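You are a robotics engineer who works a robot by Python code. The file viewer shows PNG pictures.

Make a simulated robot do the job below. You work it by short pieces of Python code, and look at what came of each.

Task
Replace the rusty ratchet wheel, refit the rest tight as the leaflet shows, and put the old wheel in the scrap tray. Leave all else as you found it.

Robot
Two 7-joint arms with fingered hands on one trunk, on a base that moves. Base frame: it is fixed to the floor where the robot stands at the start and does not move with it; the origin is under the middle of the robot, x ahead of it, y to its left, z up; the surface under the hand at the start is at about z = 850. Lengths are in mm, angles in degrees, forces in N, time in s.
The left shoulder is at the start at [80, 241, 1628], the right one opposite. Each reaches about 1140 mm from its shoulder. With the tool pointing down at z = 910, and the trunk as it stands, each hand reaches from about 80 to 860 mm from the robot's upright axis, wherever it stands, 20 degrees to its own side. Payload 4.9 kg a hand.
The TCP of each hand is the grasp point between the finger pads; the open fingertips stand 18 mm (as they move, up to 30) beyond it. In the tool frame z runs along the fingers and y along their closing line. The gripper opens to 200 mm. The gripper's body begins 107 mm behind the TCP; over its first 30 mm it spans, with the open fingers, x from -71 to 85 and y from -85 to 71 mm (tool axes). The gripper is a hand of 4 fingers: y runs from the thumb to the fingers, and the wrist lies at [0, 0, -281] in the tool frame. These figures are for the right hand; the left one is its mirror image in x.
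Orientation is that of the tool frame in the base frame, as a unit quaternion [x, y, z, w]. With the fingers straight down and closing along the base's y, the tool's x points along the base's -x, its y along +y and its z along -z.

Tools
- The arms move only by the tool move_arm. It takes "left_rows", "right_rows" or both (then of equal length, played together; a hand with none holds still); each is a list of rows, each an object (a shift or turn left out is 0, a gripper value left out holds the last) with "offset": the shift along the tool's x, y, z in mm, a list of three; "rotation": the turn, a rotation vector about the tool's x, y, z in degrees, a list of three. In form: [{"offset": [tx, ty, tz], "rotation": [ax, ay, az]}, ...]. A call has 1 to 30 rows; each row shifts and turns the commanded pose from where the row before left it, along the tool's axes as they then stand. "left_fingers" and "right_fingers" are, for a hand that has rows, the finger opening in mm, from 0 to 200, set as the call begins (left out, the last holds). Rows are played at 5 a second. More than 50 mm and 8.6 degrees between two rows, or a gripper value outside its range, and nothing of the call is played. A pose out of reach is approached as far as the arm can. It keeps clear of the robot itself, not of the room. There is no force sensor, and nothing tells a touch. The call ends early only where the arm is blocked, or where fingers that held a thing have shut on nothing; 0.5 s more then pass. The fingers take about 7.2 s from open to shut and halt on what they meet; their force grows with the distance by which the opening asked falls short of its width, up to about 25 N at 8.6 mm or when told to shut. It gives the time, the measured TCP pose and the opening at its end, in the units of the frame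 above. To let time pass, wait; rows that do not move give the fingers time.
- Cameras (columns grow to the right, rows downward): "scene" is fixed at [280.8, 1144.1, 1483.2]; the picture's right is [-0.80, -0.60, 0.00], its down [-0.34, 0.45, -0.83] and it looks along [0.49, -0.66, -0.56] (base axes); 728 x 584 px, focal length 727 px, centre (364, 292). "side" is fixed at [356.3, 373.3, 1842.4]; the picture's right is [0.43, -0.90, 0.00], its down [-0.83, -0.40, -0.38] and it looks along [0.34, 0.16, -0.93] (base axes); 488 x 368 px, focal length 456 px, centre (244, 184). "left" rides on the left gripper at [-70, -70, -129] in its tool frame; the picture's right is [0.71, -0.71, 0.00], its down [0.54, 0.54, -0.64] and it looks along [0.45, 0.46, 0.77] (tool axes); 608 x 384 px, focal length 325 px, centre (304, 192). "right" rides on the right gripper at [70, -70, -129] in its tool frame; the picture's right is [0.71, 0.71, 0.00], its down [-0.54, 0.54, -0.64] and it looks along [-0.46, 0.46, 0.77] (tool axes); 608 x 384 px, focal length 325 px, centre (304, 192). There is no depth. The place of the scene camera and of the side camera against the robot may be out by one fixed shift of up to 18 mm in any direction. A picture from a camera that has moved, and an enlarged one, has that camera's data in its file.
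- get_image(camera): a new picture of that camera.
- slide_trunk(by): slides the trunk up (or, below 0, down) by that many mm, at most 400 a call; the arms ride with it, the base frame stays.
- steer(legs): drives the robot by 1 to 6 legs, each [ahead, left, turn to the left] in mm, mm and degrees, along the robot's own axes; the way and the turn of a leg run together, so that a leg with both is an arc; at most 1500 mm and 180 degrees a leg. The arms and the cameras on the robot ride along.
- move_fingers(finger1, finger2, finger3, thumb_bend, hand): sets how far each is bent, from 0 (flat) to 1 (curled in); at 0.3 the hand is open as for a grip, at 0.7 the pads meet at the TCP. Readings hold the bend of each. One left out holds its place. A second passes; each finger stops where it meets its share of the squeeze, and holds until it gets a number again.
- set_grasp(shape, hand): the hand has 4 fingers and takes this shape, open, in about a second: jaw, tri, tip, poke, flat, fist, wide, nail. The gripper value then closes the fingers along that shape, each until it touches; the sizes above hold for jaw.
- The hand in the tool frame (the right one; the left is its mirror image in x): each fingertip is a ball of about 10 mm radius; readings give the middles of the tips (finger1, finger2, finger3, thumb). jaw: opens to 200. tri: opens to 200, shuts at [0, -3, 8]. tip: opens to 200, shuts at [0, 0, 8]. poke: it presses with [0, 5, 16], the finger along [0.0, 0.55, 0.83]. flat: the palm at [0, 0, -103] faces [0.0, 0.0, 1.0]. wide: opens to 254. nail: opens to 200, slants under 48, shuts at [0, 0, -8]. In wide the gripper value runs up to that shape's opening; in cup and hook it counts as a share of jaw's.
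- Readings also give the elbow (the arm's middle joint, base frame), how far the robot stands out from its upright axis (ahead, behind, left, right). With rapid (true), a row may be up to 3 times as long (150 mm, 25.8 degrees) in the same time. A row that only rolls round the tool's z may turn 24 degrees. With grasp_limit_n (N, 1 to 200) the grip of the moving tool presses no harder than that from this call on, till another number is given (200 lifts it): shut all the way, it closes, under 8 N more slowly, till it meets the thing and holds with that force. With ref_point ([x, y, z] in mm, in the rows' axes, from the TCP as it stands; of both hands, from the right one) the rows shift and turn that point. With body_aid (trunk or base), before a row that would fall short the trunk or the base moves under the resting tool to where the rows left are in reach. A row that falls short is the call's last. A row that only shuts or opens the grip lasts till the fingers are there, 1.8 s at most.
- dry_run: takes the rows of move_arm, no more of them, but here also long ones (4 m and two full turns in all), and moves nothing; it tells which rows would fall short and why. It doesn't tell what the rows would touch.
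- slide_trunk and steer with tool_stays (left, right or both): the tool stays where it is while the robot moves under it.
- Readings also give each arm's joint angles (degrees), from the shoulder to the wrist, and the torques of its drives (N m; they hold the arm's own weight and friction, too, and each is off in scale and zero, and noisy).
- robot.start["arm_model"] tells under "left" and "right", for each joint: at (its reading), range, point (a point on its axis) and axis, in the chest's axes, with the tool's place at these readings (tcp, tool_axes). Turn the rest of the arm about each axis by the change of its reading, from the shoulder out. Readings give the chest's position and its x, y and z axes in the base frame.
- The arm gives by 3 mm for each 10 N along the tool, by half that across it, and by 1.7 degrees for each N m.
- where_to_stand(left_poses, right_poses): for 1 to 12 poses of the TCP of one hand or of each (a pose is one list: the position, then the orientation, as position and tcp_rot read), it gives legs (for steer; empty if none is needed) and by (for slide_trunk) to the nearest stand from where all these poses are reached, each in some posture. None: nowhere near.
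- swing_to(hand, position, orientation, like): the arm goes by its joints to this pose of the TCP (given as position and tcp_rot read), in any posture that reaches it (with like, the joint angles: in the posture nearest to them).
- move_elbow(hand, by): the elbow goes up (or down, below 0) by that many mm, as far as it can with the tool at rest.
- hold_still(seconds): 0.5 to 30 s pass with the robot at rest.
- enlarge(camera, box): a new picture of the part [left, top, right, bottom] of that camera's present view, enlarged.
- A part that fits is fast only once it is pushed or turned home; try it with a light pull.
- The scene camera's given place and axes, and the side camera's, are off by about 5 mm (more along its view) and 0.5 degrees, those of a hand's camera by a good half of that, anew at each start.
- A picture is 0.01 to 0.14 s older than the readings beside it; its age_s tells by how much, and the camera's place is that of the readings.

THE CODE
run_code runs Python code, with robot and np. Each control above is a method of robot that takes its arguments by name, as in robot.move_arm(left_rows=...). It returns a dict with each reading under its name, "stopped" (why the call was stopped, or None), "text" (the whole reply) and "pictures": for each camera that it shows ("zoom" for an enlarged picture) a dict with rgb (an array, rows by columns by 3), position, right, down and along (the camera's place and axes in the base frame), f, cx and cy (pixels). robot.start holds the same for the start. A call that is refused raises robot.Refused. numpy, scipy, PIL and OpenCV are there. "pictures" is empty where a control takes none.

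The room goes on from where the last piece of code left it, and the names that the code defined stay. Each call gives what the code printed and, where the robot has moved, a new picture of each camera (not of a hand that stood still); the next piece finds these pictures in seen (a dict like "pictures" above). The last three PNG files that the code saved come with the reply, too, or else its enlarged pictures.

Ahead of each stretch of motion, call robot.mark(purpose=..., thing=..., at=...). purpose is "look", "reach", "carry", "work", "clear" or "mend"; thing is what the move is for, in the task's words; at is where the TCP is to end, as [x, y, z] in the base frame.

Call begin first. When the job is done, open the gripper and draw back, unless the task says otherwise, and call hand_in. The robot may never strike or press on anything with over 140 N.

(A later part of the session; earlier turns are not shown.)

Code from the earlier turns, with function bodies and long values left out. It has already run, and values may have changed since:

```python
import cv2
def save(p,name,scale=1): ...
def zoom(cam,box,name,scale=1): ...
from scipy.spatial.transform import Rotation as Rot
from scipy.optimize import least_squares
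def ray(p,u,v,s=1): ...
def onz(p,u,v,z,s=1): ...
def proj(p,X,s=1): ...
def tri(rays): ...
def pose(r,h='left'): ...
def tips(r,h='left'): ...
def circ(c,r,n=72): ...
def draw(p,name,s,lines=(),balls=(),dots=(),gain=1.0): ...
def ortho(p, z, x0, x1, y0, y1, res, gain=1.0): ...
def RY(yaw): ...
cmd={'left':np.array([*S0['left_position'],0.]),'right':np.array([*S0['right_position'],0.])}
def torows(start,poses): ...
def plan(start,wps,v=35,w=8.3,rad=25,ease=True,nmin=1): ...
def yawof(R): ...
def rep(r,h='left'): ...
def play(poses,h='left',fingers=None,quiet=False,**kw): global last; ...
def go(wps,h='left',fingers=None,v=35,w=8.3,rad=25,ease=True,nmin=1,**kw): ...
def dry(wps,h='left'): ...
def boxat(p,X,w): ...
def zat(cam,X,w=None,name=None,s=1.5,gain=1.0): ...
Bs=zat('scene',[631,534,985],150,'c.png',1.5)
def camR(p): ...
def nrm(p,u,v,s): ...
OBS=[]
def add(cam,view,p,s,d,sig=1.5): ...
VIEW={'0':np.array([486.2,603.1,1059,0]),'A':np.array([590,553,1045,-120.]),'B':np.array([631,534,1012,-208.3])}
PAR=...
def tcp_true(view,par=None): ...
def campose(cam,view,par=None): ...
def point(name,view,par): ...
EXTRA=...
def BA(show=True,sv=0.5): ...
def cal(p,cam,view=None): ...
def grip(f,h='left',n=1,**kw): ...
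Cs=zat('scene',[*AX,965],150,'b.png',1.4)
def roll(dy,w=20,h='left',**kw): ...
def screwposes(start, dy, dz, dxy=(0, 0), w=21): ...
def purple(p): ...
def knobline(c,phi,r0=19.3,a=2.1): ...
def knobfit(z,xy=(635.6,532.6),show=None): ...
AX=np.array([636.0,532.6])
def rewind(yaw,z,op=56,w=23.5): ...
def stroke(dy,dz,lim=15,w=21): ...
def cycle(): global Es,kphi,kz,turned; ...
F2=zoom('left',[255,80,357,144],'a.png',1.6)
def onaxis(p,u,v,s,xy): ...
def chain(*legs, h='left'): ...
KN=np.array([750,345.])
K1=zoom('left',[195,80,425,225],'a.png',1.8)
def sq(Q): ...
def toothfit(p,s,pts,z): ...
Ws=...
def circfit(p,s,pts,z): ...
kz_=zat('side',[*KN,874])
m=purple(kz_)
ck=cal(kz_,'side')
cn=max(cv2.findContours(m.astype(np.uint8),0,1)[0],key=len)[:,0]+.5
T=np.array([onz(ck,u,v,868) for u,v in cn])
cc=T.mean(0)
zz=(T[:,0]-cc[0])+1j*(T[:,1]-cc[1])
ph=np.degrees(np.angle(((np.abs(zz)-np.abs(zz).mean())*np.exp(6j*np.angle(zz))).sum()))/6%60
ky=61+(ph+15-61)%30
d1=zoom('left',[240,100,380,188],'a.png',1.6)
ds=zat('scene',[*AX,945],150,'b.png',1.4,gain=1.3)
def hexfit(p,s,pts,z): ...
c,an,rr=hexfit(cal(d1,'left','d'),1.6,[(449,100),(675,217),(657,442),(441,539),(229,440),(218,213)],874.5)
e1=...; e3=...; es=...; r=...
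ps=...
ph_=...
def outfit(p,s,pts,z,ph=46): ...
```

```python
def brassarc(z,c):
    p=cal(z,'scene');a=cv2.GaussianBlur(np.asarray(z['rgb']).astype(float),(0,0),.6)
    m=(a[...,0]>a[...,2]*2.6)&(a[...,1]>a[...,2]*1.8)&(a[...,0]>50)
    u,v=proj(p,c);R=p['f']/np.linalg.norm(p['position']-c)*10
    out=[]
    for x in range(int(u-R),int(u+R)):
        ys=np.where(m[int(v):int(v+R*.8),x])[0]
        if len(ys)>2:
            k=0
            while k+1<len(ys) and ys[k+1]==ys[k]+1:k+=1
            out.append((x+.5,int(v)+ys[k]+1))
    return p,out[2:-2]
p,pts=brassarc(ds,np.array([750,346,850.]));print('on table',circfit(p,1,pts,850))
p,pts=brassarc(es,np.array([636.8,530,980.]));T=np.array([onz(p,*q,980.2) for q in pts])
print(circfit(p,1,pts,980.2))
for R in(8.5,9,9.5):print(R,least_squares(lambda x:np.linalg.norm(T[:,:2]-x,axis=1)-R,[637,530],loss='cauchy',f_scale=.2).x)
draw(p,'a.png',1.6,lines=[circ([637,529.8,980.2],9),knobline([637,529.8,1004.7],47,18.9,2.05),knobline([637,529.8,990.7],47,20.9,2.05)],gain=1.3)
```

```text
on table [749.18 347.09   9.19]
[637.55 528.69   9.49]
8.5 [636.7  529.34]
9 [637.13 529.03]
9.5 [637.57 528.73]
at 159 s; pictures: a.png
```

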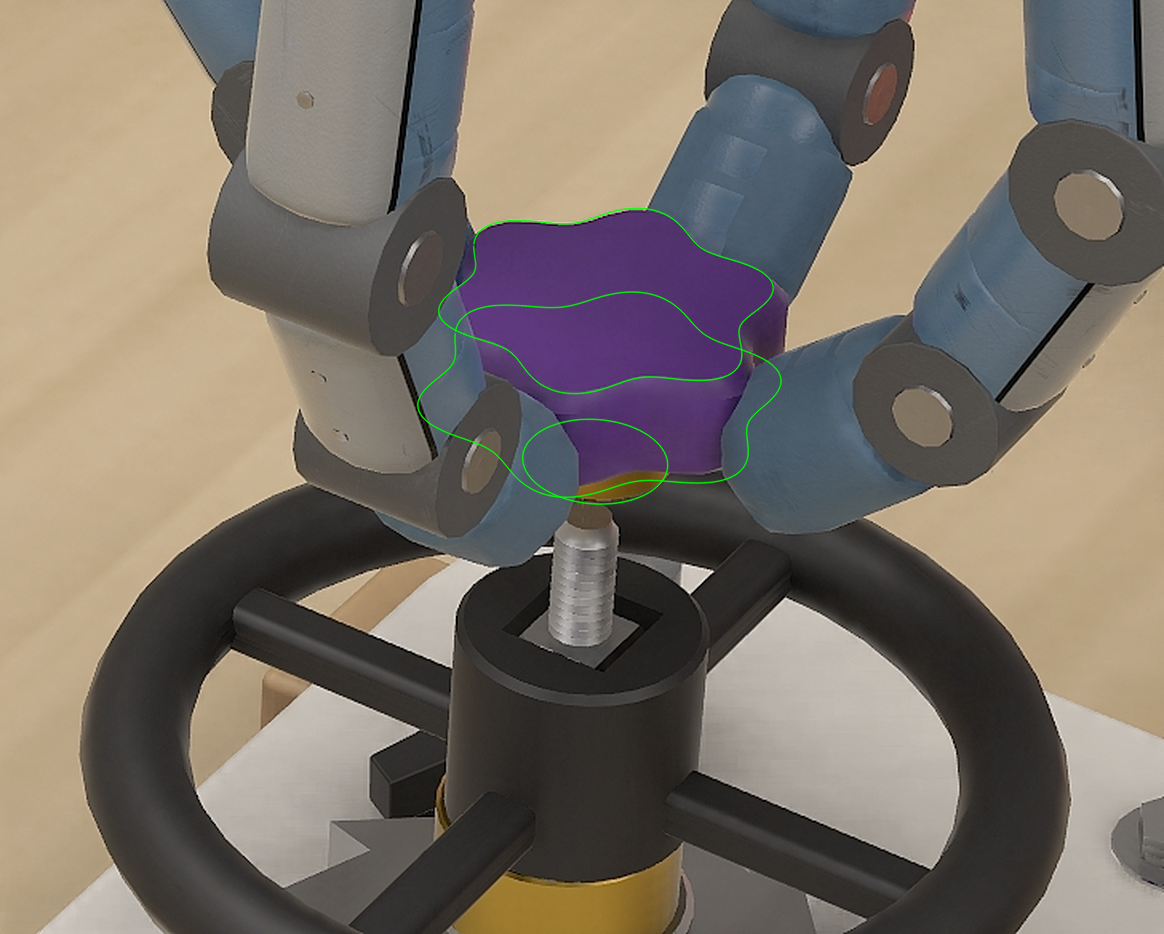

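```python
r=play([[635.3,534.6,1002.5,92],[634.9,535.5,1000.5,92],[634.9,535.5,999,92]])
VIEW['f']=cmd['left'].copy()
f1=zoom('left',[240,120,380,208],'a.png',1.6);draw(f1,'a.png',1.6,gain=1.3);f3=zoom('left',[120,0,500,240],'c.png',2);fs=zat('scene',[*AX,980],122,'b.png',1.6,gain=1.3)
def shift(p,q,u,v,s,h=20,w=30):
    A=cv2.cvtColor(np.asarray(p['rgb']).astype(np.uint8),cv2.COLOR_RGB2GRAY).astype(np.float32);B=cv2.cvtColor(np.asarray(q['rgb']).astype(np.uint8),cv2.COLOR_RGB2GRAY).astype(np.float32)
    x,y=int(u/s),int(v/s);B=cv2.copyMakeBorder(B,w,w,w,w,cv2.BORDER_REPLICATE)
    R=cv2.matchTemplate(B[y-h:y+h+2*w,x-h:x+h+2*w],A[y-h:y+h,x-h:x+h],cv2.TM_CCOEFF_NORMED);j,i=np.unravel_index(R.argmax(),R.shape)
    sub=lambda a,b,c:.5*(a-c)/(a-2*b+c)
    return np.array([i-w+sub(*R[j,i-1:i+2]),j-w+sub(*R[j-1:j+2,i])])*s
d={k:tuple(np.array(q)+shift(e3,f3,*q,2,h=14)) for k,q in dict(bNL=(168,146),fNLo=(70,203),fFRi=(1008,190),shA=(592,375)).items()};print(d)
add('left','f',f3,2,d,2.5);BA(False,sv=1.0);print(PAR['V:f'],PAR['stud'])
sh=shift(es,fs,641,230,1.6,h=40);print(sh)
for z in(998,999,1000,1001): print(z,outfit(cal(f1,'left','f'),1.6,ph_,z)[0][:2],outfit(cal(fs,'scene'),1.6,np.array(ps)+sh,z)[0][:2])
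```

```text
t=160.0 stop=None pos=[633.7 535.2 999. ] yaw=91.62 tilt=[ 0.16 -0.16] cmd=[634.9 535.5 999.   92. ] err=[-1.2 -0.3  0. ] dyaw=-0.38 open=39.6
  q [20.2, 22.8, 11.0, 80.3, -4.5, -102.6, 150.4] tau [-0.48, 27.85, 0.99, 12.54, 0.0, -0.1, 0.3]
  tips [[-26.9, -0.6, 7.0], [0.4, 26.3, 6.6], [28.4, -0.1, 6.8], [0.3, -28.1, 7.1]]
{'bNL': (np.float64(183.54138565063477), np.float64(162.39013075828552)), 'fNLo': (np.float64(82.37171763181686), np.float64(217.42446875572205)), 'fFRi': (np.float64(1030.5655816793442), np.float64(205.40970623493195)), 'shA': (np.float64(608.9628310203552), np.float64(337.7695814371109))}
rms 1.5069562909682965 [(('left', 'f', 'shA'), array([ 1.22, 21.16]))]
[-0.15 -0.79  0.88  0.1  -0.03 -0.07] [635.83 533.08 974.07]
Traceback (most recent call last):
  File "code60", line 13, in <module>
    sh=shift(es,fs,641,230,1.6,h=40);print(sh)
  File "code60", line 10, in shift
    return np.array([i-w+sub(*R[j,i-1:i+2]),j-w+sub(*R[j-1:j+2,i])])*s
                                                ~~~^^^^^^^^^^^^^^^
TypeError: shift.<locals>.<lambda>() missing 1 required positional argument: 'c'
at 160 s; pictures: scene, left, side, a.png, c.png, b.png
```

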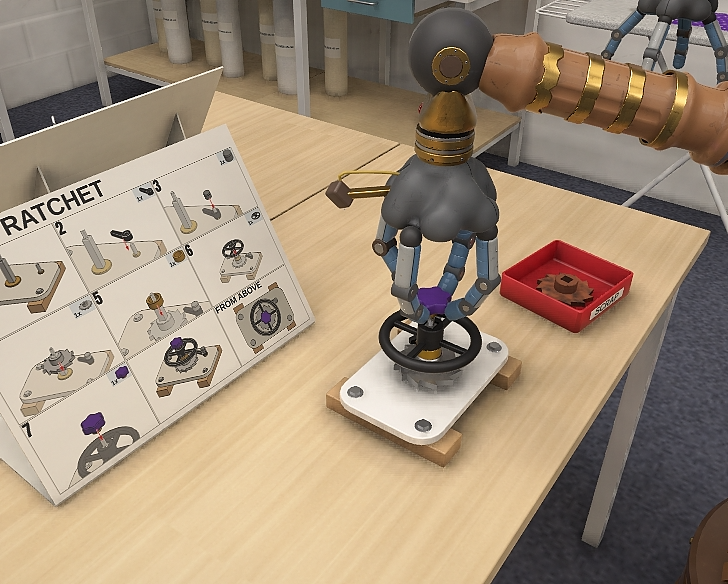

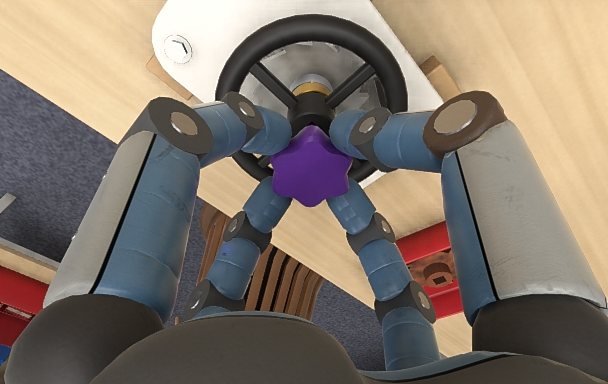

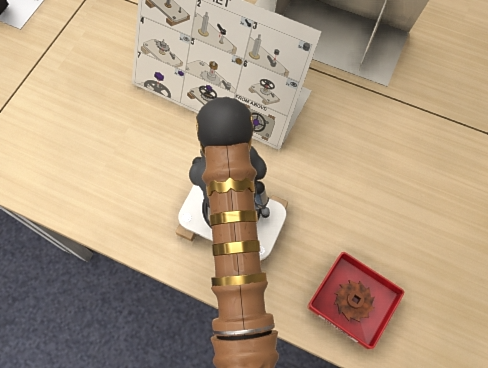

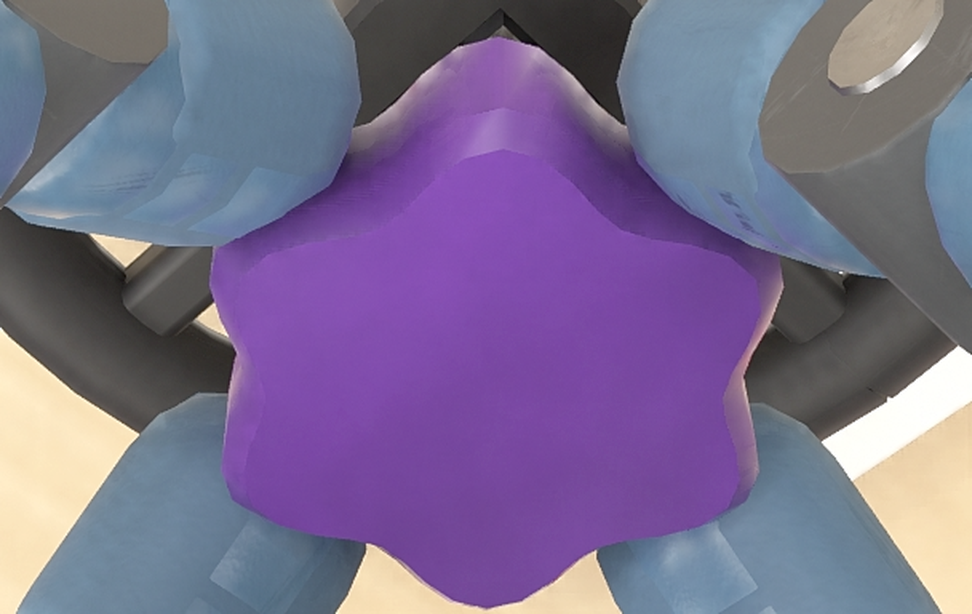

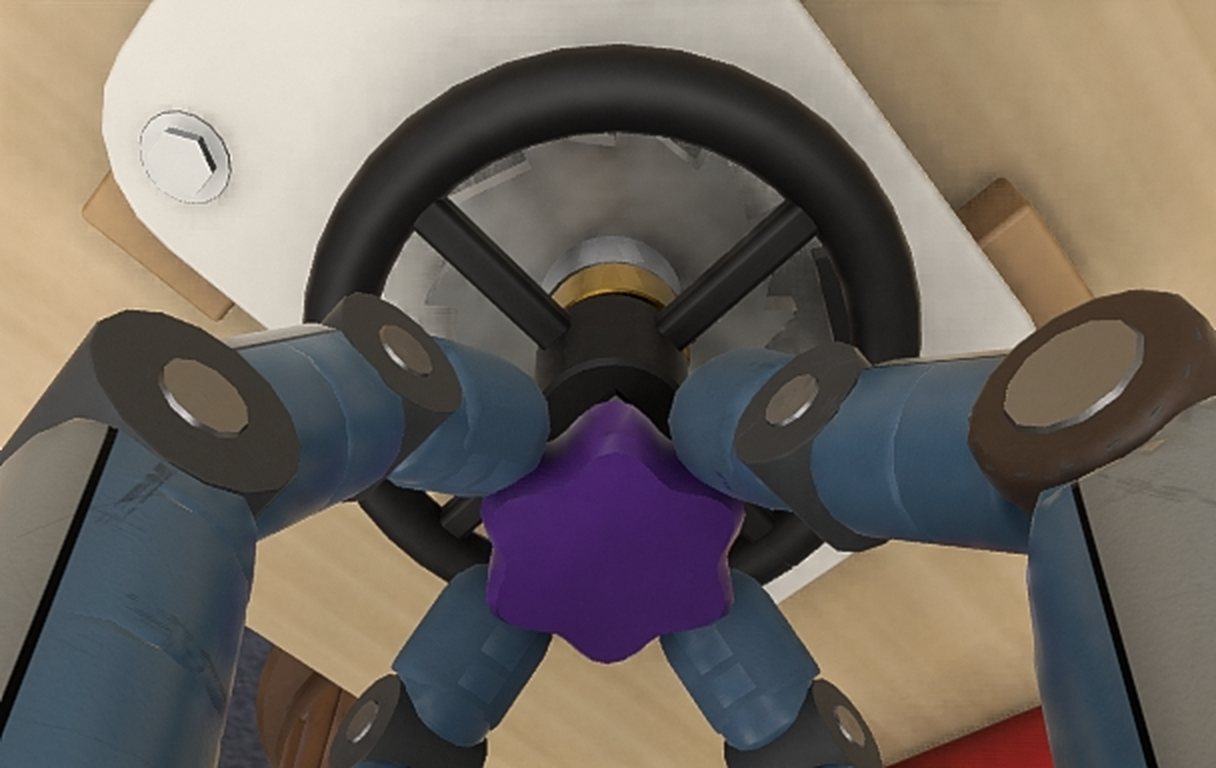

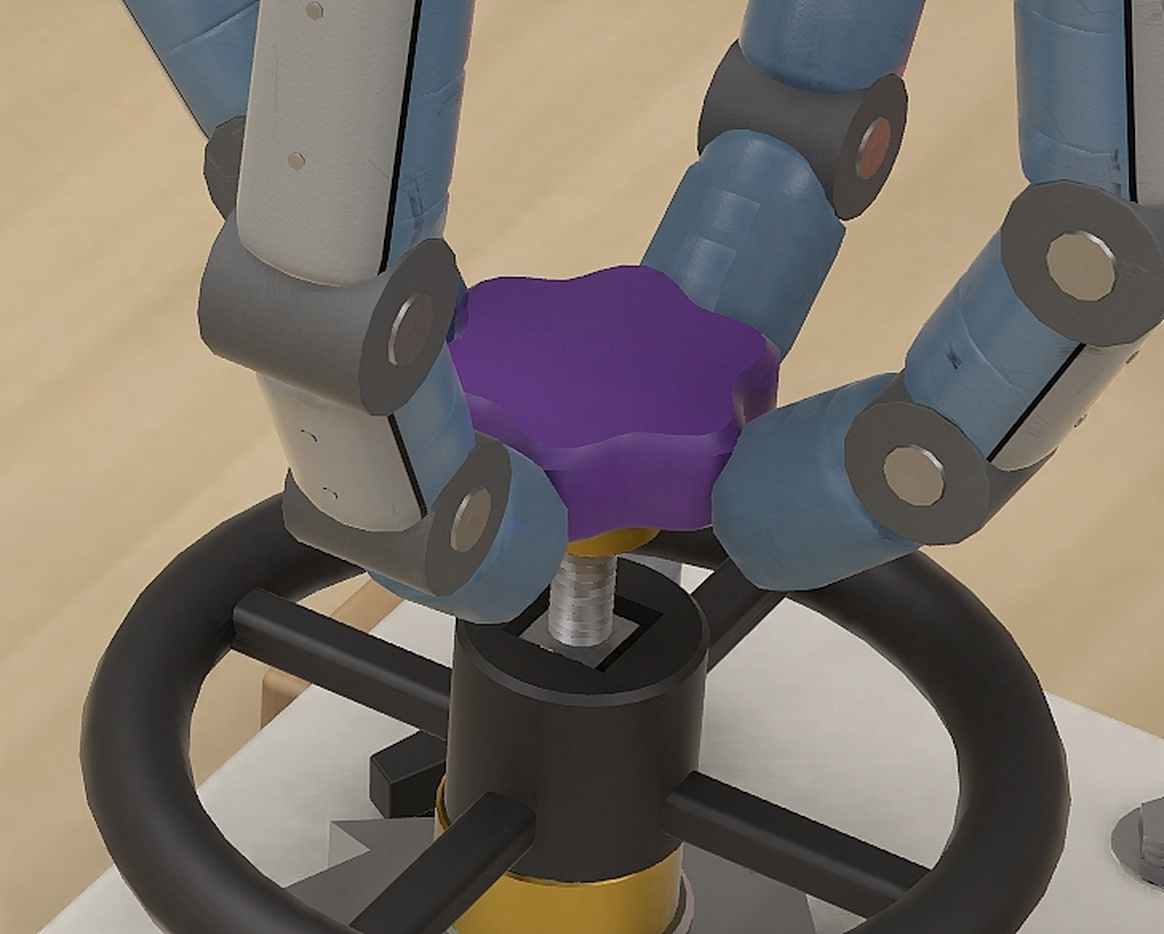

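```python
OBS[:]=[o for o in OBS if o[:3]!=('left','f','shA')]
add('left','f',f1,1.6,dict(shA=(502,27)),3);BA(False,sv=1.0);print(PAR['V:f'],PAR['stud'])
sh=shift(es,fs,641,230,1.6,h=40,w=60);print(sh)
for z in(998,999,1000,1001): print(z,outfit(cal(f1,'left','f'),1.6,np.array(ph_)-[0,1.5],z)[0][:2],outfit(cal(fs,'scene'),1.6,np.array(ps)+sh,z)[0][:2])
```

```text
rms 0.5093378745433531 []
[-0.19 -0.08  0.02  0.01 -0.   -0.02] [635.86 532.95 974.17]
[-6.28 54.69]
998 [634.43 533.25] [636.1  531.58]
999 [634.92 533.83] [635.38 532.82]
1000 [635.41 534.4 ] [634.66 534.07]
1001 [635.9  534.98] [633.94 535.31]
at 160 s; pictures: none, as the robot has not moved
```

```python
r=play([[635.3,535.0,z,92] for z in(998,996.5,995,993)])
g0=zat('scene',[*AX,965],150);k0=knobfit(g0);print(k0)
if k0[0]<994.2:
    r=play([[635.3,535.0,z,92] for z in(990.5,988,986.5,985)])
gs=zat('scene',[*AX,965],150);print(knobfit(gs,show='a.png'));g1=zoom('left',[240,120,380,208],'b.png',1.3)
```

```text
t=161.2 stop=None pos=[634.6 534.2 993.5] yaw=91.62 tilt=[ 0.16 -0.16] cmd=[635.3 535.  993.   92. ] err=[-0.7 -0.8  0.5] dyaw=-0.38 open=39.6
  q [20.2, 22.9, 11.1, 79.4, -4.5, -101.7, 150.4] tau [0.46, 28.97, 1.14, 12.78, -0.19, 0.02, 0.27]
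  tips [[-26.9, -0.6, 7.0], [0.4, 26.3, 6.6], [27.7, 0.0, 6.4], [0.3, -28.1, 7.1]]
(np.float64(992.68), np.float64(48.6), 0.79)
t=162.5 stop=None pos=[634.4 533.9 985.7] yaw=91.62 tilt=[ 0.08 -0.24] cmd=[635.3 535.  985.   92. ] err=[-0.9 -1.1  0.7] dyaw=-0.38 open=39.6
  q [20.1, 22.7, 11.2, 78.8, -4.4, -100.8, 150.4] tau [1.23, 26.01, 1.53, 11.07, -0.57, 0.0, 0.17]
  tips [[-26.0, -0.7, 7.8], [1.3, 26.7, 7.0], [29.4, -0.6, 6.5], [0.3, -28.1, 7.1]]
(np.float64(986.73), np.float64(47.9), 0.42)
at 162 s; pictures: scene, left, side, a.png, b.png
```

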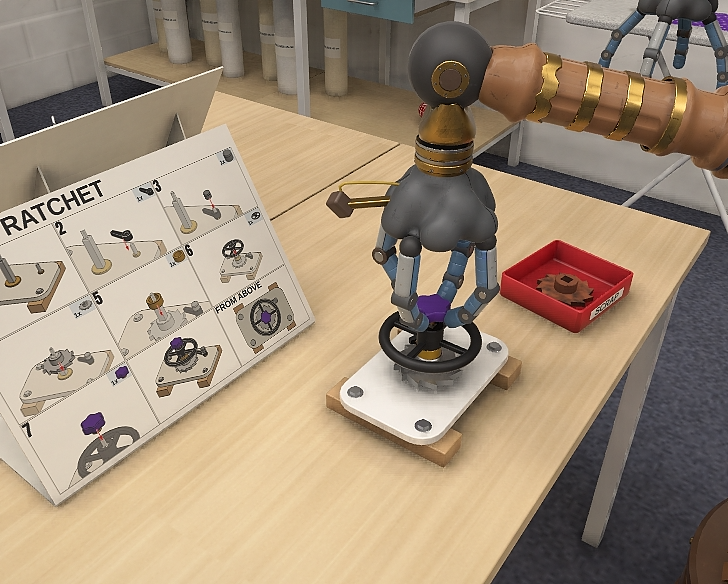

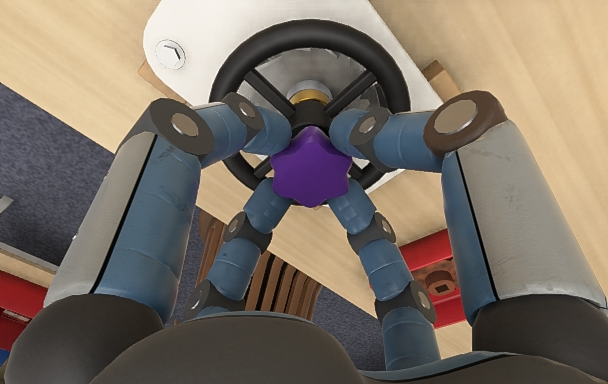

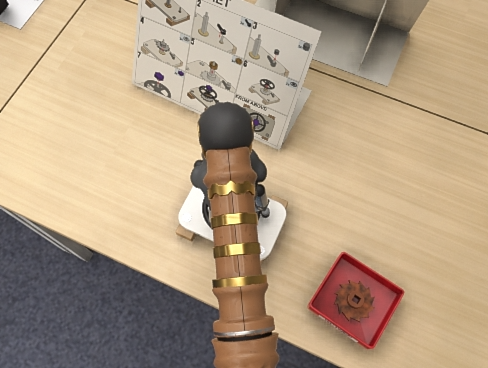

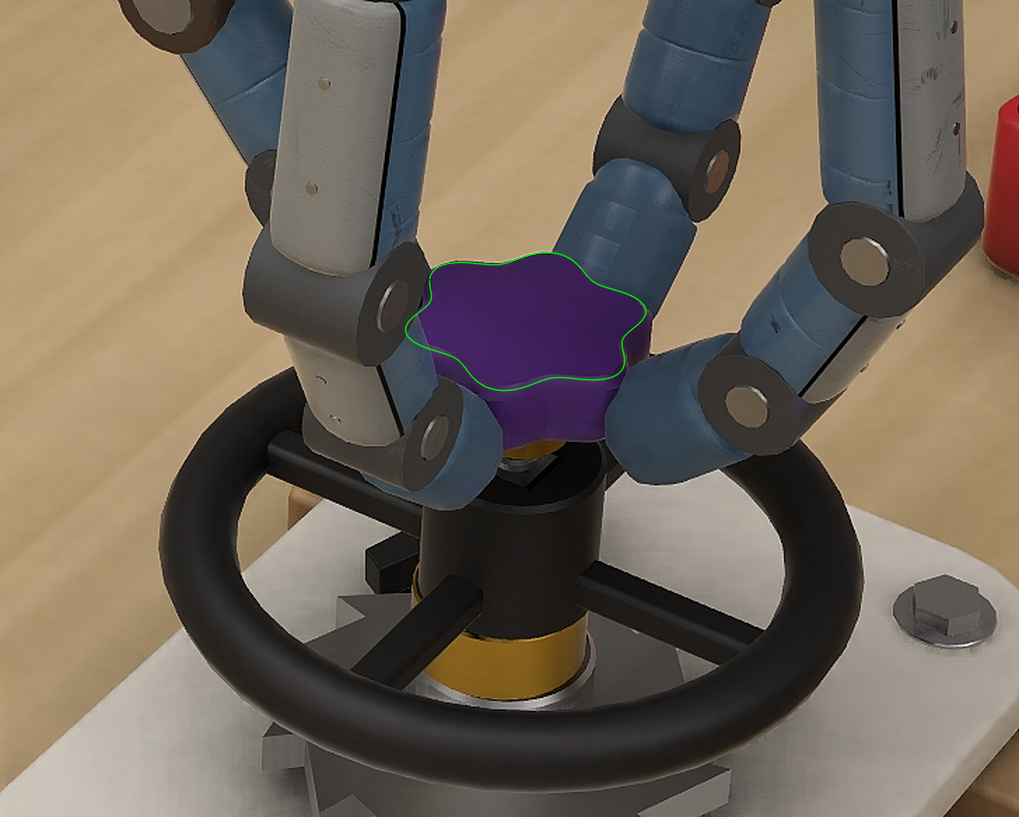

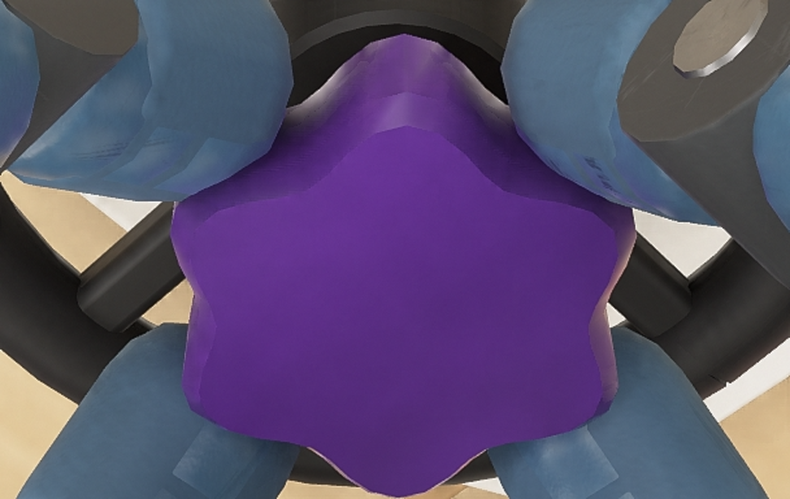

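```python
robot.mark(purpose='work',thing='purple knob',at=[636,532.8,982])
AX=np.array([636.0,532.8]);off=np.array([0.45,-1.4])
c=cmd['left'].copy();out=[];seq='sssss'+'ffs'*5+'ss';tot=0
for k in seq:
    c=c.copy();d=8 if k=='s' else 21.5;tot+=d;c[3]-=d
    if k=='s':
        o=Rot.from_euler('z',-tot-(10 if 40<=tot<290 else 0),degrees=True).apply([*off,0])[:2];b=min(1,tot/60)
        c[:2]=(1-b)*(np.array([635.3,535.0])+off)+b*AX-o;c[2]=985-tot/360*1.25
    out.append(c)
r=play(out);screwed=tot
gs=zat('scene',[*AX,965],150);kz,kphi,e=knobfit(gs,show='a.png');print(kz,kphi,e,tot)
```

```text
t=167.3 stop=None pos=[633.4 533.3 985. ] yaw=140.63 tilt=[-0.08 -0.22] cmd=[ 634.65  533.38  983.92 -219.  ] err=[-1.25 -0.08  1.08] dyaw=-0.37 open=39.5
  q [58.5, 27.8, -46.1, 79.0, 19.6, -98.2, -142.2] tau [-0.38, 24.68, 6.34, 9.66, -0.07, -0.81, 0.25]
  tips [[-26.2, -1.0, 7.8], [0.3, 26.7, 7.4], [29.4, -0.6, 6.5], [0.3, -28.1, 7.1]]
985.72 36.4 0.57 311.0
at 167 s; pictures: scene, left, side, a.png
```

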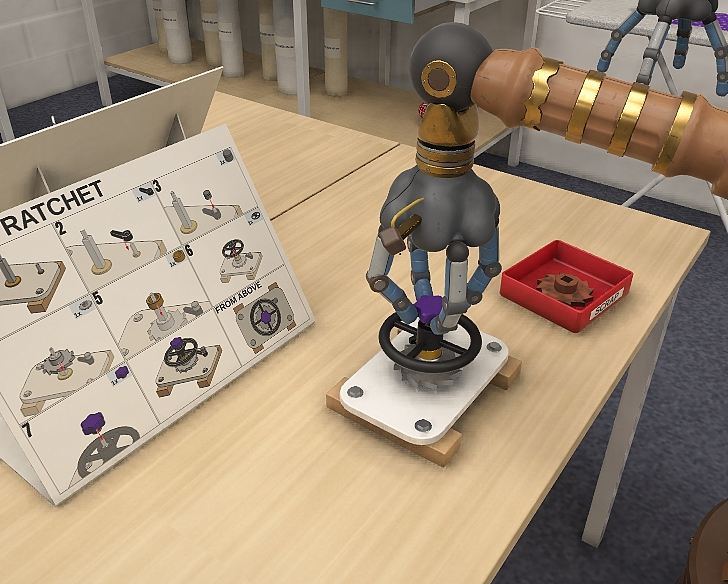

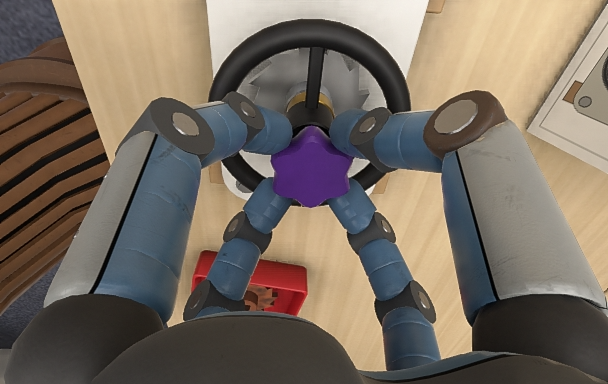

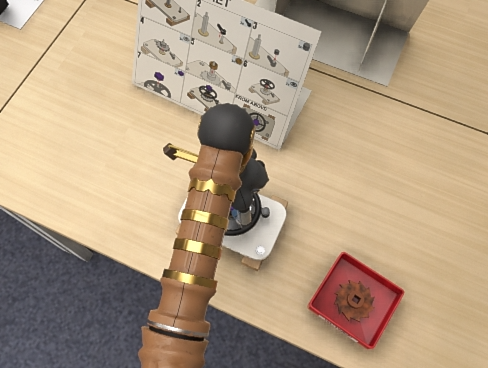

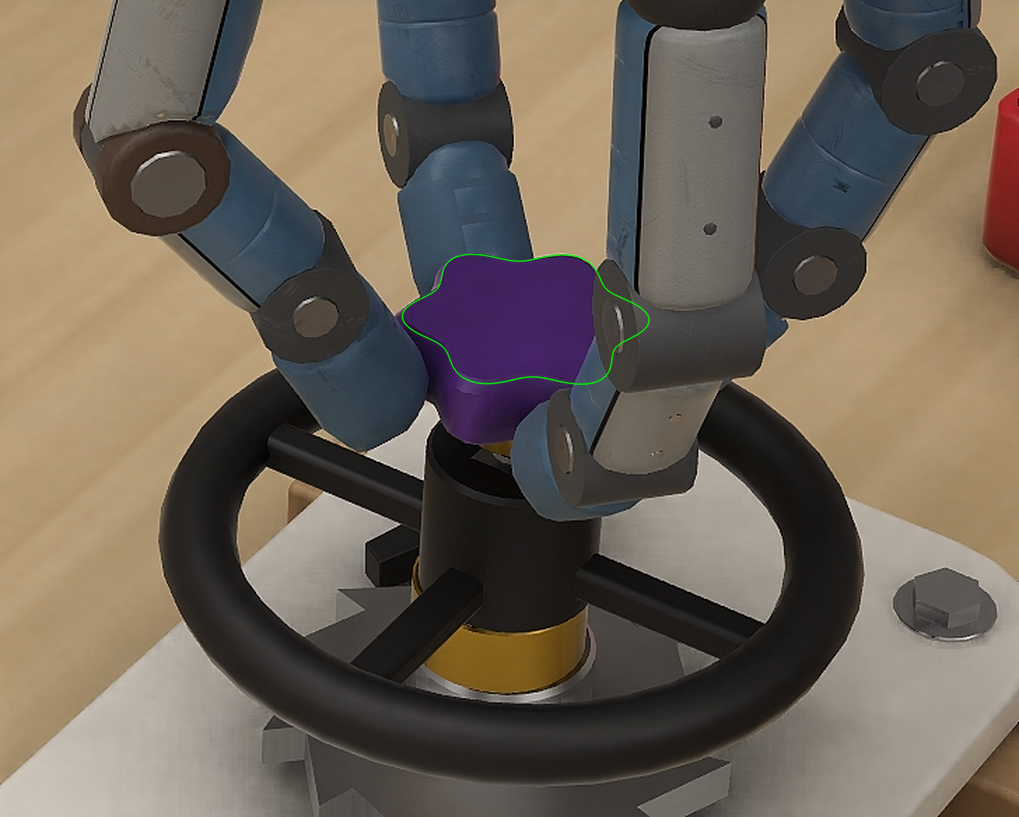

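```python
def cycle_in(maxdy=335,lim=15):
    global screwed,kz,kphi,gs
    y0=109-(109-(kphi+15))%30
    rewind(y0,kz+1.4)
    z0=kz;dy=min(y0+226,maxdy)
    r=stroke(-dy,-dy/360*1.25-0.3,lim)
    gs=zat('scene',[*AX,965],150);kz,p2,e=knobfit(gs,show='a.png');screwed+=dy
    slip=(p2-(kphi-dy)+30)%60-30;kphi=p2
    print('start',y0,z0,'end',kz,kphi,e,'screwed',screwed,'slip',slip)
    return abs(kz-z0+dy/360*1.25)<.35 and abs(slip)<6 and not r['stopped']
for i in range(3):
    if not cycle_in(): break
```

```text
t=176.9 stop=None pos=[633.1 532.3 984.2] yaw=133.95 tilt=[ 0.32 -0.13] cmd=[ 636.    532.8   985.75 -226.  ] err=[-2.9  -0.5  -1.55] dyaw=-0.05 open=35.8
  q [58.5, 28.3, -46.7, 78.6, 20.2, -98.4, -148.4] tau [-0.73, 26.09, 7.48, 11.75, 0.17, -0.78, 0.22]
  tips [[-27.8, 0.4, 7.7], [-0.4, 27.5, 7.9], [27.4, -0.6, 8.1], [0.5, -28.1, 8.3]]
start 81.4 985.72 end 984.76 28.9 0.27 screwed 618.4 slip -0.10000000000002274
t=186.9 stop=None pos=[635.2 532.5 983.9] yaw=134.20 tilt=[ 0.36 -0.03] cmd=[ 636.    532.8   984.71 -226.  ] err=[-0.8  -0.3  -0.81] dyaw=0.20 open=37.5
  q [58.0, 28.1, -45.9, 78.5, 19.8, -98.3, -148.6] tau [-0.33, 26.66, 7.43, 12.39, 0.04, -0.74, 0.31]
  tips [[-29.1, -0.1, 7.5], [0.4, 27.0, 8.0], [27.0, 0.0, 7.9], [-0.9, -27.0, 8.0]]
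start 103.9 984.76 end 983.58 58.8 0.37 screwed 948.3 slip -0.19999999999998863
t=196.6 stop=None pos=[635.6 532.2 982.4] yaw=133.84 tilt=[0.15 0.06] cmd=[ 636.    532.8   983.53 -226.  ] err=[-0.4  -0.6  -1.13] dyaw=-0.16 open=36.8
  q [58.4, 28.2, -46.5, 78.2, 20.1, -97.9, -148.7] tau [0.02, 27.22, 7.04, 11.69, 0.22, -0.69, 0.17]
  tips [[-28.1, -0.5, 7.9], [0.5, 26.9, 7.2], [26.6, 0.4, 7.3], [0.9, -28.4, 7.8]]
start 103.8 983.58 end 982.48 29.9 0.38 screwed 1278.1 slip 0.8999999999999773
at 197 s; pictures: scene, left, side, a.png
```

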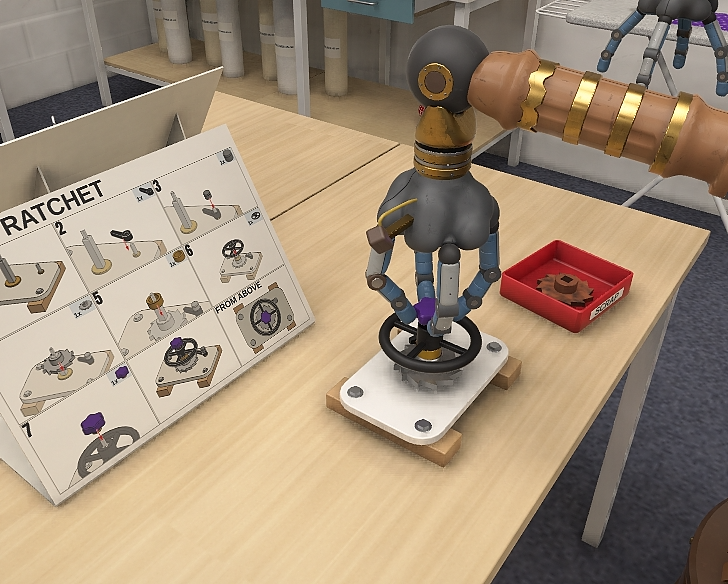

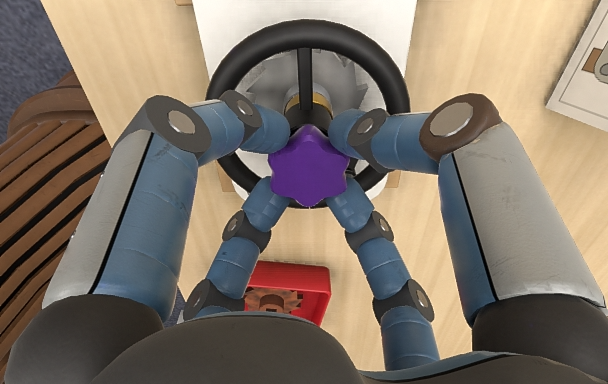

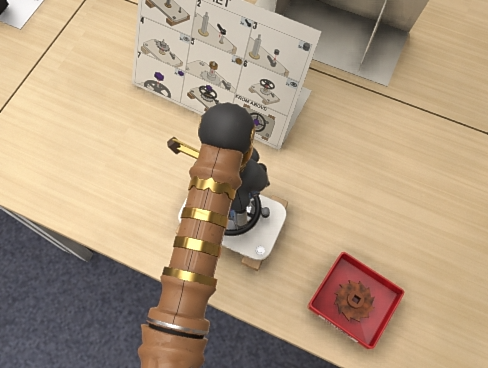

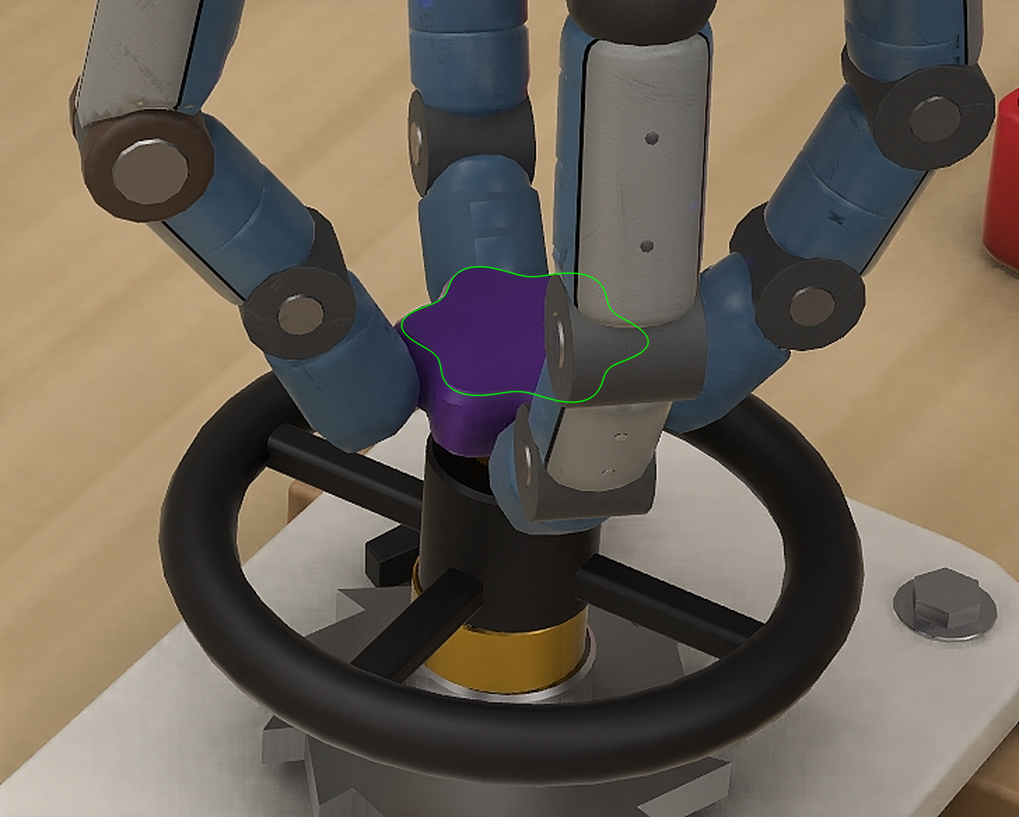

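```python
k0=[knobfit(z) for z in(Bs,Cs)];print(k0,(kz-k0[0][0])/1.25*360)
```

```text
[(np.float64(981.68), np.float64(32.4), 0.52), (np.float64(981.76), np.float64(31.7), 0.48)] 230.40000000001962
at 197 s; pictures: none, as the robot has not moved
```

```python
def handphi():
    z=robot.enlarge(camera='left',box=[235,118,385,213])['pictures']['zoom'];VIEW['tmp']=cmd['left'].copy();p=cal(z,'left','tmp');del VIEW['tmp']
    m=purple(z);cols=np.where(m.any(0))[0][25:-25];bot=m.shape[0]-m[::-1].argmax(0)[cols]
    T=np.array([onz(p,u+.5,v,cmd['left'][2]-1) for u,v in zip(cols,bot)])
    def res(x):
        w=(T[:,0]-x[0])+1j*(T[:,1]-x[1]);return np.abs(w)-19.5-2.05*np.cos(6*(np.angle(w)-np.radians(x[2])))
    f=min((least_squares(res,[*AX,a]) for a in(0,15,30,45)),key=lambda s:s.cost)
    return (f.x[2]-cmd['left'][3])%60
jref=robot.enlarge(camera='scene',box=[320,300,530,468])['pictures']['zoom']
def jigmove():
    z=robot.enlarge(camera='scene',box=[320,300,530,468])['pictures']['zoom'];p=cal(jref,'scene')
    return np.array([shift(jref,z,*proj(p,PAR[k]),1,h=22,w=25) for k in('bFL','bNR')]).ravel()/2.9
y0=109-(109-kphi)%60
rewind(y0,kz+1.0)
r=stroke(-170,-0.7,200,w=20)
ph0=handphi();tot=170;print(ph0,jigmove())
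for i in range(9):
    r=roll(-14,w=7,ease=False,quiet=True);tot+=14
    sl=(handphi()-ph0+30)%60-30;jm=jigmove();t7=r['left_joint torques'][6]
    print(tot,'t7',t7,'slip',round(sl,1),'jig',jm,knobfit(zat('scene',[*AX,965],150),show='a.png'))
    if abs(t7-.22)>.25 or abs(sl)>4 or np.abs(jm).max()>.6 or r['stopped']: break
rep(r)
```

```text
t=205.3 stop=None pos=[635.5 531.8 980.6] yaw=-79.77 tilt=[0.16 0.01] cmd=[636.   532.8  982.78 -80.1 ] err=[-0.5  -1.   -2.18] dyaw=0.33 open=40.1
  q [40.0, 23.3, -17.6, 78.0, 6.9, -100.2, -12.2] tau [-1.08, 30.54, 3.85, 13.36, -0.08, 0.19, -0.07]
  tips [[-26.8, 4.6, 6.8], [4.8, 26.9, 6.3], [28.1, -5.0, 6.7], [0.5, -26.5, 7.4]]
15.187595138309405 [-0.   -0.    0.01 -0.  ]
184 t7 -0.55 slip 3.2 jig [-0. -0.  0. -0.] (np.float64(981.71), np.float64(46.4), 0.39)
t=206.8 stop=None pos=[635.2 532.  980.7] yaw=-92.84 tilt=[ 0.16 -0.17] cmd=[636.   532.8  982.78 -94.1 ] err=[-0.8  -0.8  -2.08] dyaw=1.26 open=40.2
  q [41.4, 23.3, -19.7, 78.3, 7.6, -100.2, -24.7] tau [-2.05, 28.79, 3.24, 14.52, 0.43, -0.7, -0.55]
  tips [[-27.4, 1.8, 6.8], [3.3, 27.1, 7.4], [26.2, -2.0, 6.9], [0.5, -26.5, 7.4]]
at 207 s; pictures: scene, left, side, a.png
```

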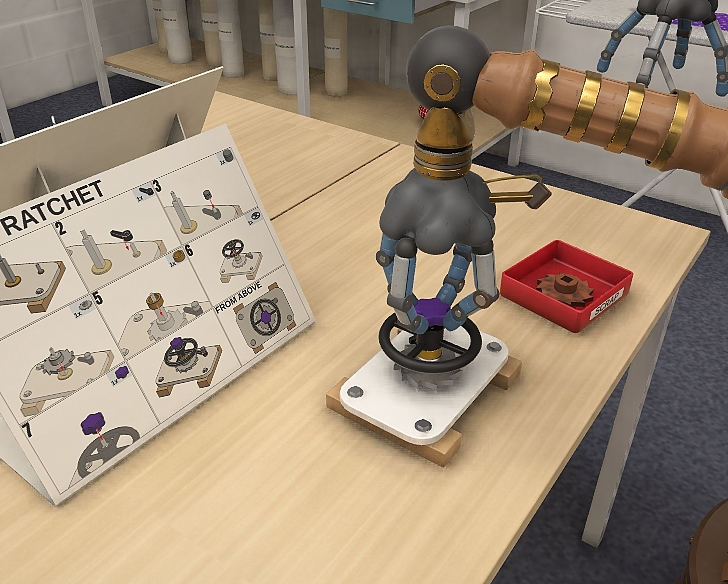

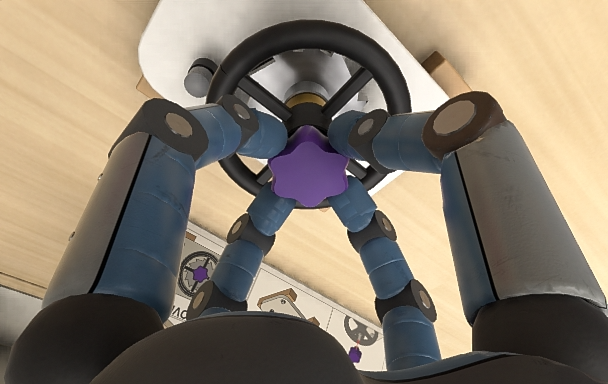

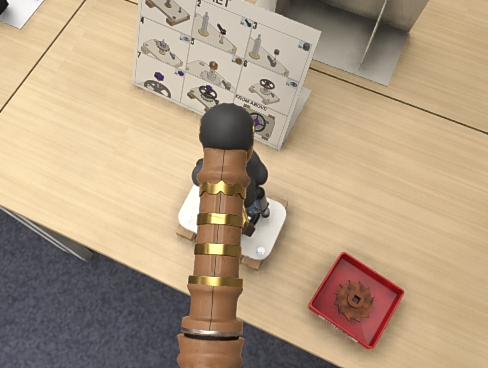

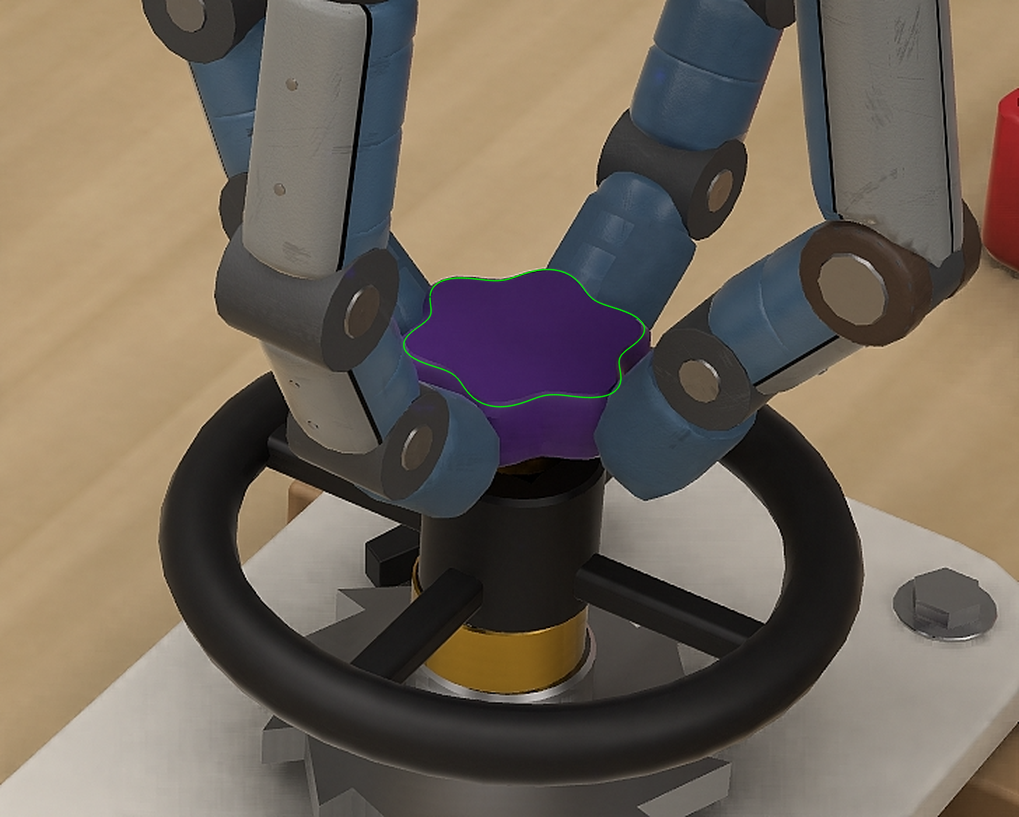

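```python
r=roll(-7,w=3.5,ease=False)
print('slip',(handphi()-ph0+30)%60-30,'jig',jigmove(),knobfit(zat('scene',[*AX,965],150),show='a.png'))
```

```text
t=207.7 stop=None pos=[635.1 532.  981.1] yaw=-99.08 tilt=[0.25 0.06] cmd=[ 636.    532.8   982.78 -101.1 ] err=[-0.9  -0.8  -1.68] dyaw=2.02 open=39.8
  q [42.1, 23.4, -20.7, 78.3, 8.2, -100.2, -30.7] tau [-1.55, 29.74, 3.45, 13.92, -0.06, -0.67, -0.99]
  tips [[-27.4, 1.8, 6.8], [3.3, 27.1, 7.4], [26.2, -2.0, 6.9], [0.5, -26.5, 7.4]]
slip 9.385832604547687 jig [-0. -0.  0. -0.] (np.float64(981.71), np.float64(46.4), 0.38)
at 208 s; pictures: scene, left, side, a.png
```

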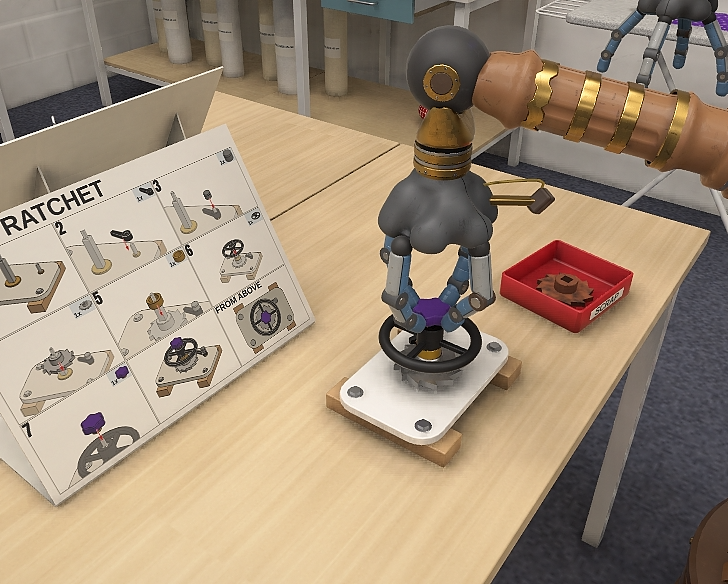

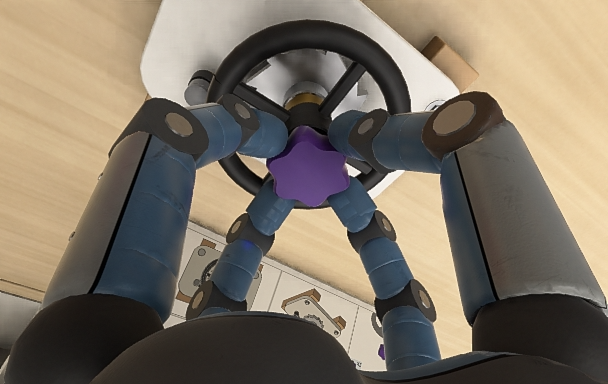

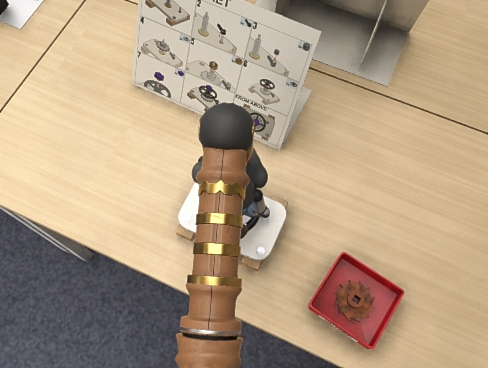

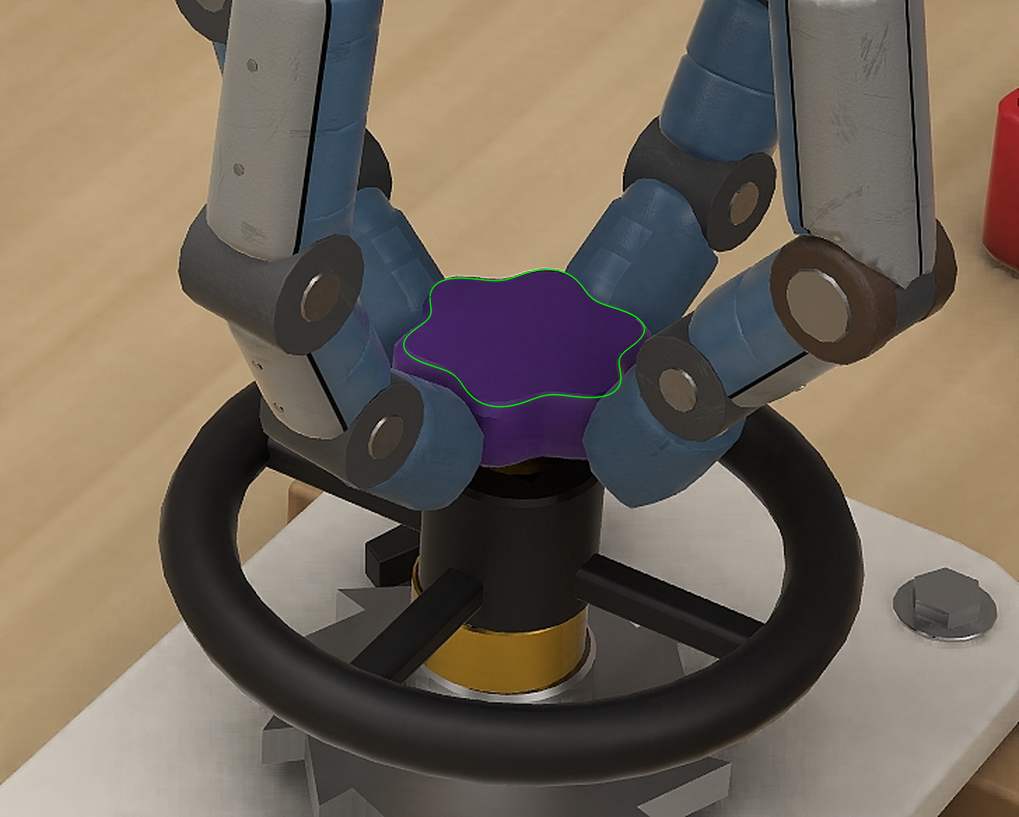

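```python
c=cmd['left'].copy()
r=play([c+[0,0,2,0]]);print('under pull',knobfit(zat('scene',[*AX,965],150)))
robot.mark(purpose='clear',thing='purple knob',at=[500,680,1055])
grip(62,quiet=True)
r=play(chain(([[*AX,1048,c[3]],[500,680,1055,c[3]+20]],38)),fingers=100)
fz=zat('scene',[*AX,965],150);print(knobfit(fz))
zat('scene',[*AX,935],150,'a.png',1.4,gain=1.2);zoom('side',[195,170,280,240],'b.png',2);zat('side',[585,222,870],150,'c.png',1.5)
```

```text
t=208.4 stop=None pos=[634.5 531.7 982.1] yaw=-98.92 tilt=[0.25 0.06] cmd=[ 636.    532.8   984.78 -101.1 ] err=[-1.5  -1.1  -2.68] dyaw=2.18 open=40.1
  q [42.1, 23.4, -20.6, 78.4, 8.1, -100.3, -30.5] tau [-1.54, 30.45, 3.01, 14.52, 0.25, -0.79, -1.14]
  tips [[-27.1, 1.0, 7.2], [1.1, 27.4, 7.1], [27.1, -1.0, 7.0], [0.2, -28.4, 7.3]]
under pull (np.float64(981.72), np.float64(46.1), 0.39)
t=212.4 stop=None pos=[ 497.9  679.8 1055. ] yaw=-81.08 tilt=[-0.19  0.31] cmd=[ 500.   680.  1055.   -81.1] err=[-2.1 -0.2  0. ] dyaw=0.02 open=98.6
  q [56.8, 22.0, -13.5, 89.7, 5.8, -110.9, -33.3] tau [-0.61, 27.34, 2.82, 12.1, -0.05, -0.32, 0.3]
  tips [[-59.9, 0.5, 8.6], [-0.3, 58.9, 8.0], [60.0, 0.9, 7.5], [1.0, -58.8, 7.7]]
(np.float64(981.72), np.float64(46.4), 0.5)
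at 212 s; pictures: scene, left, side, a.png, b.png, c.png
```

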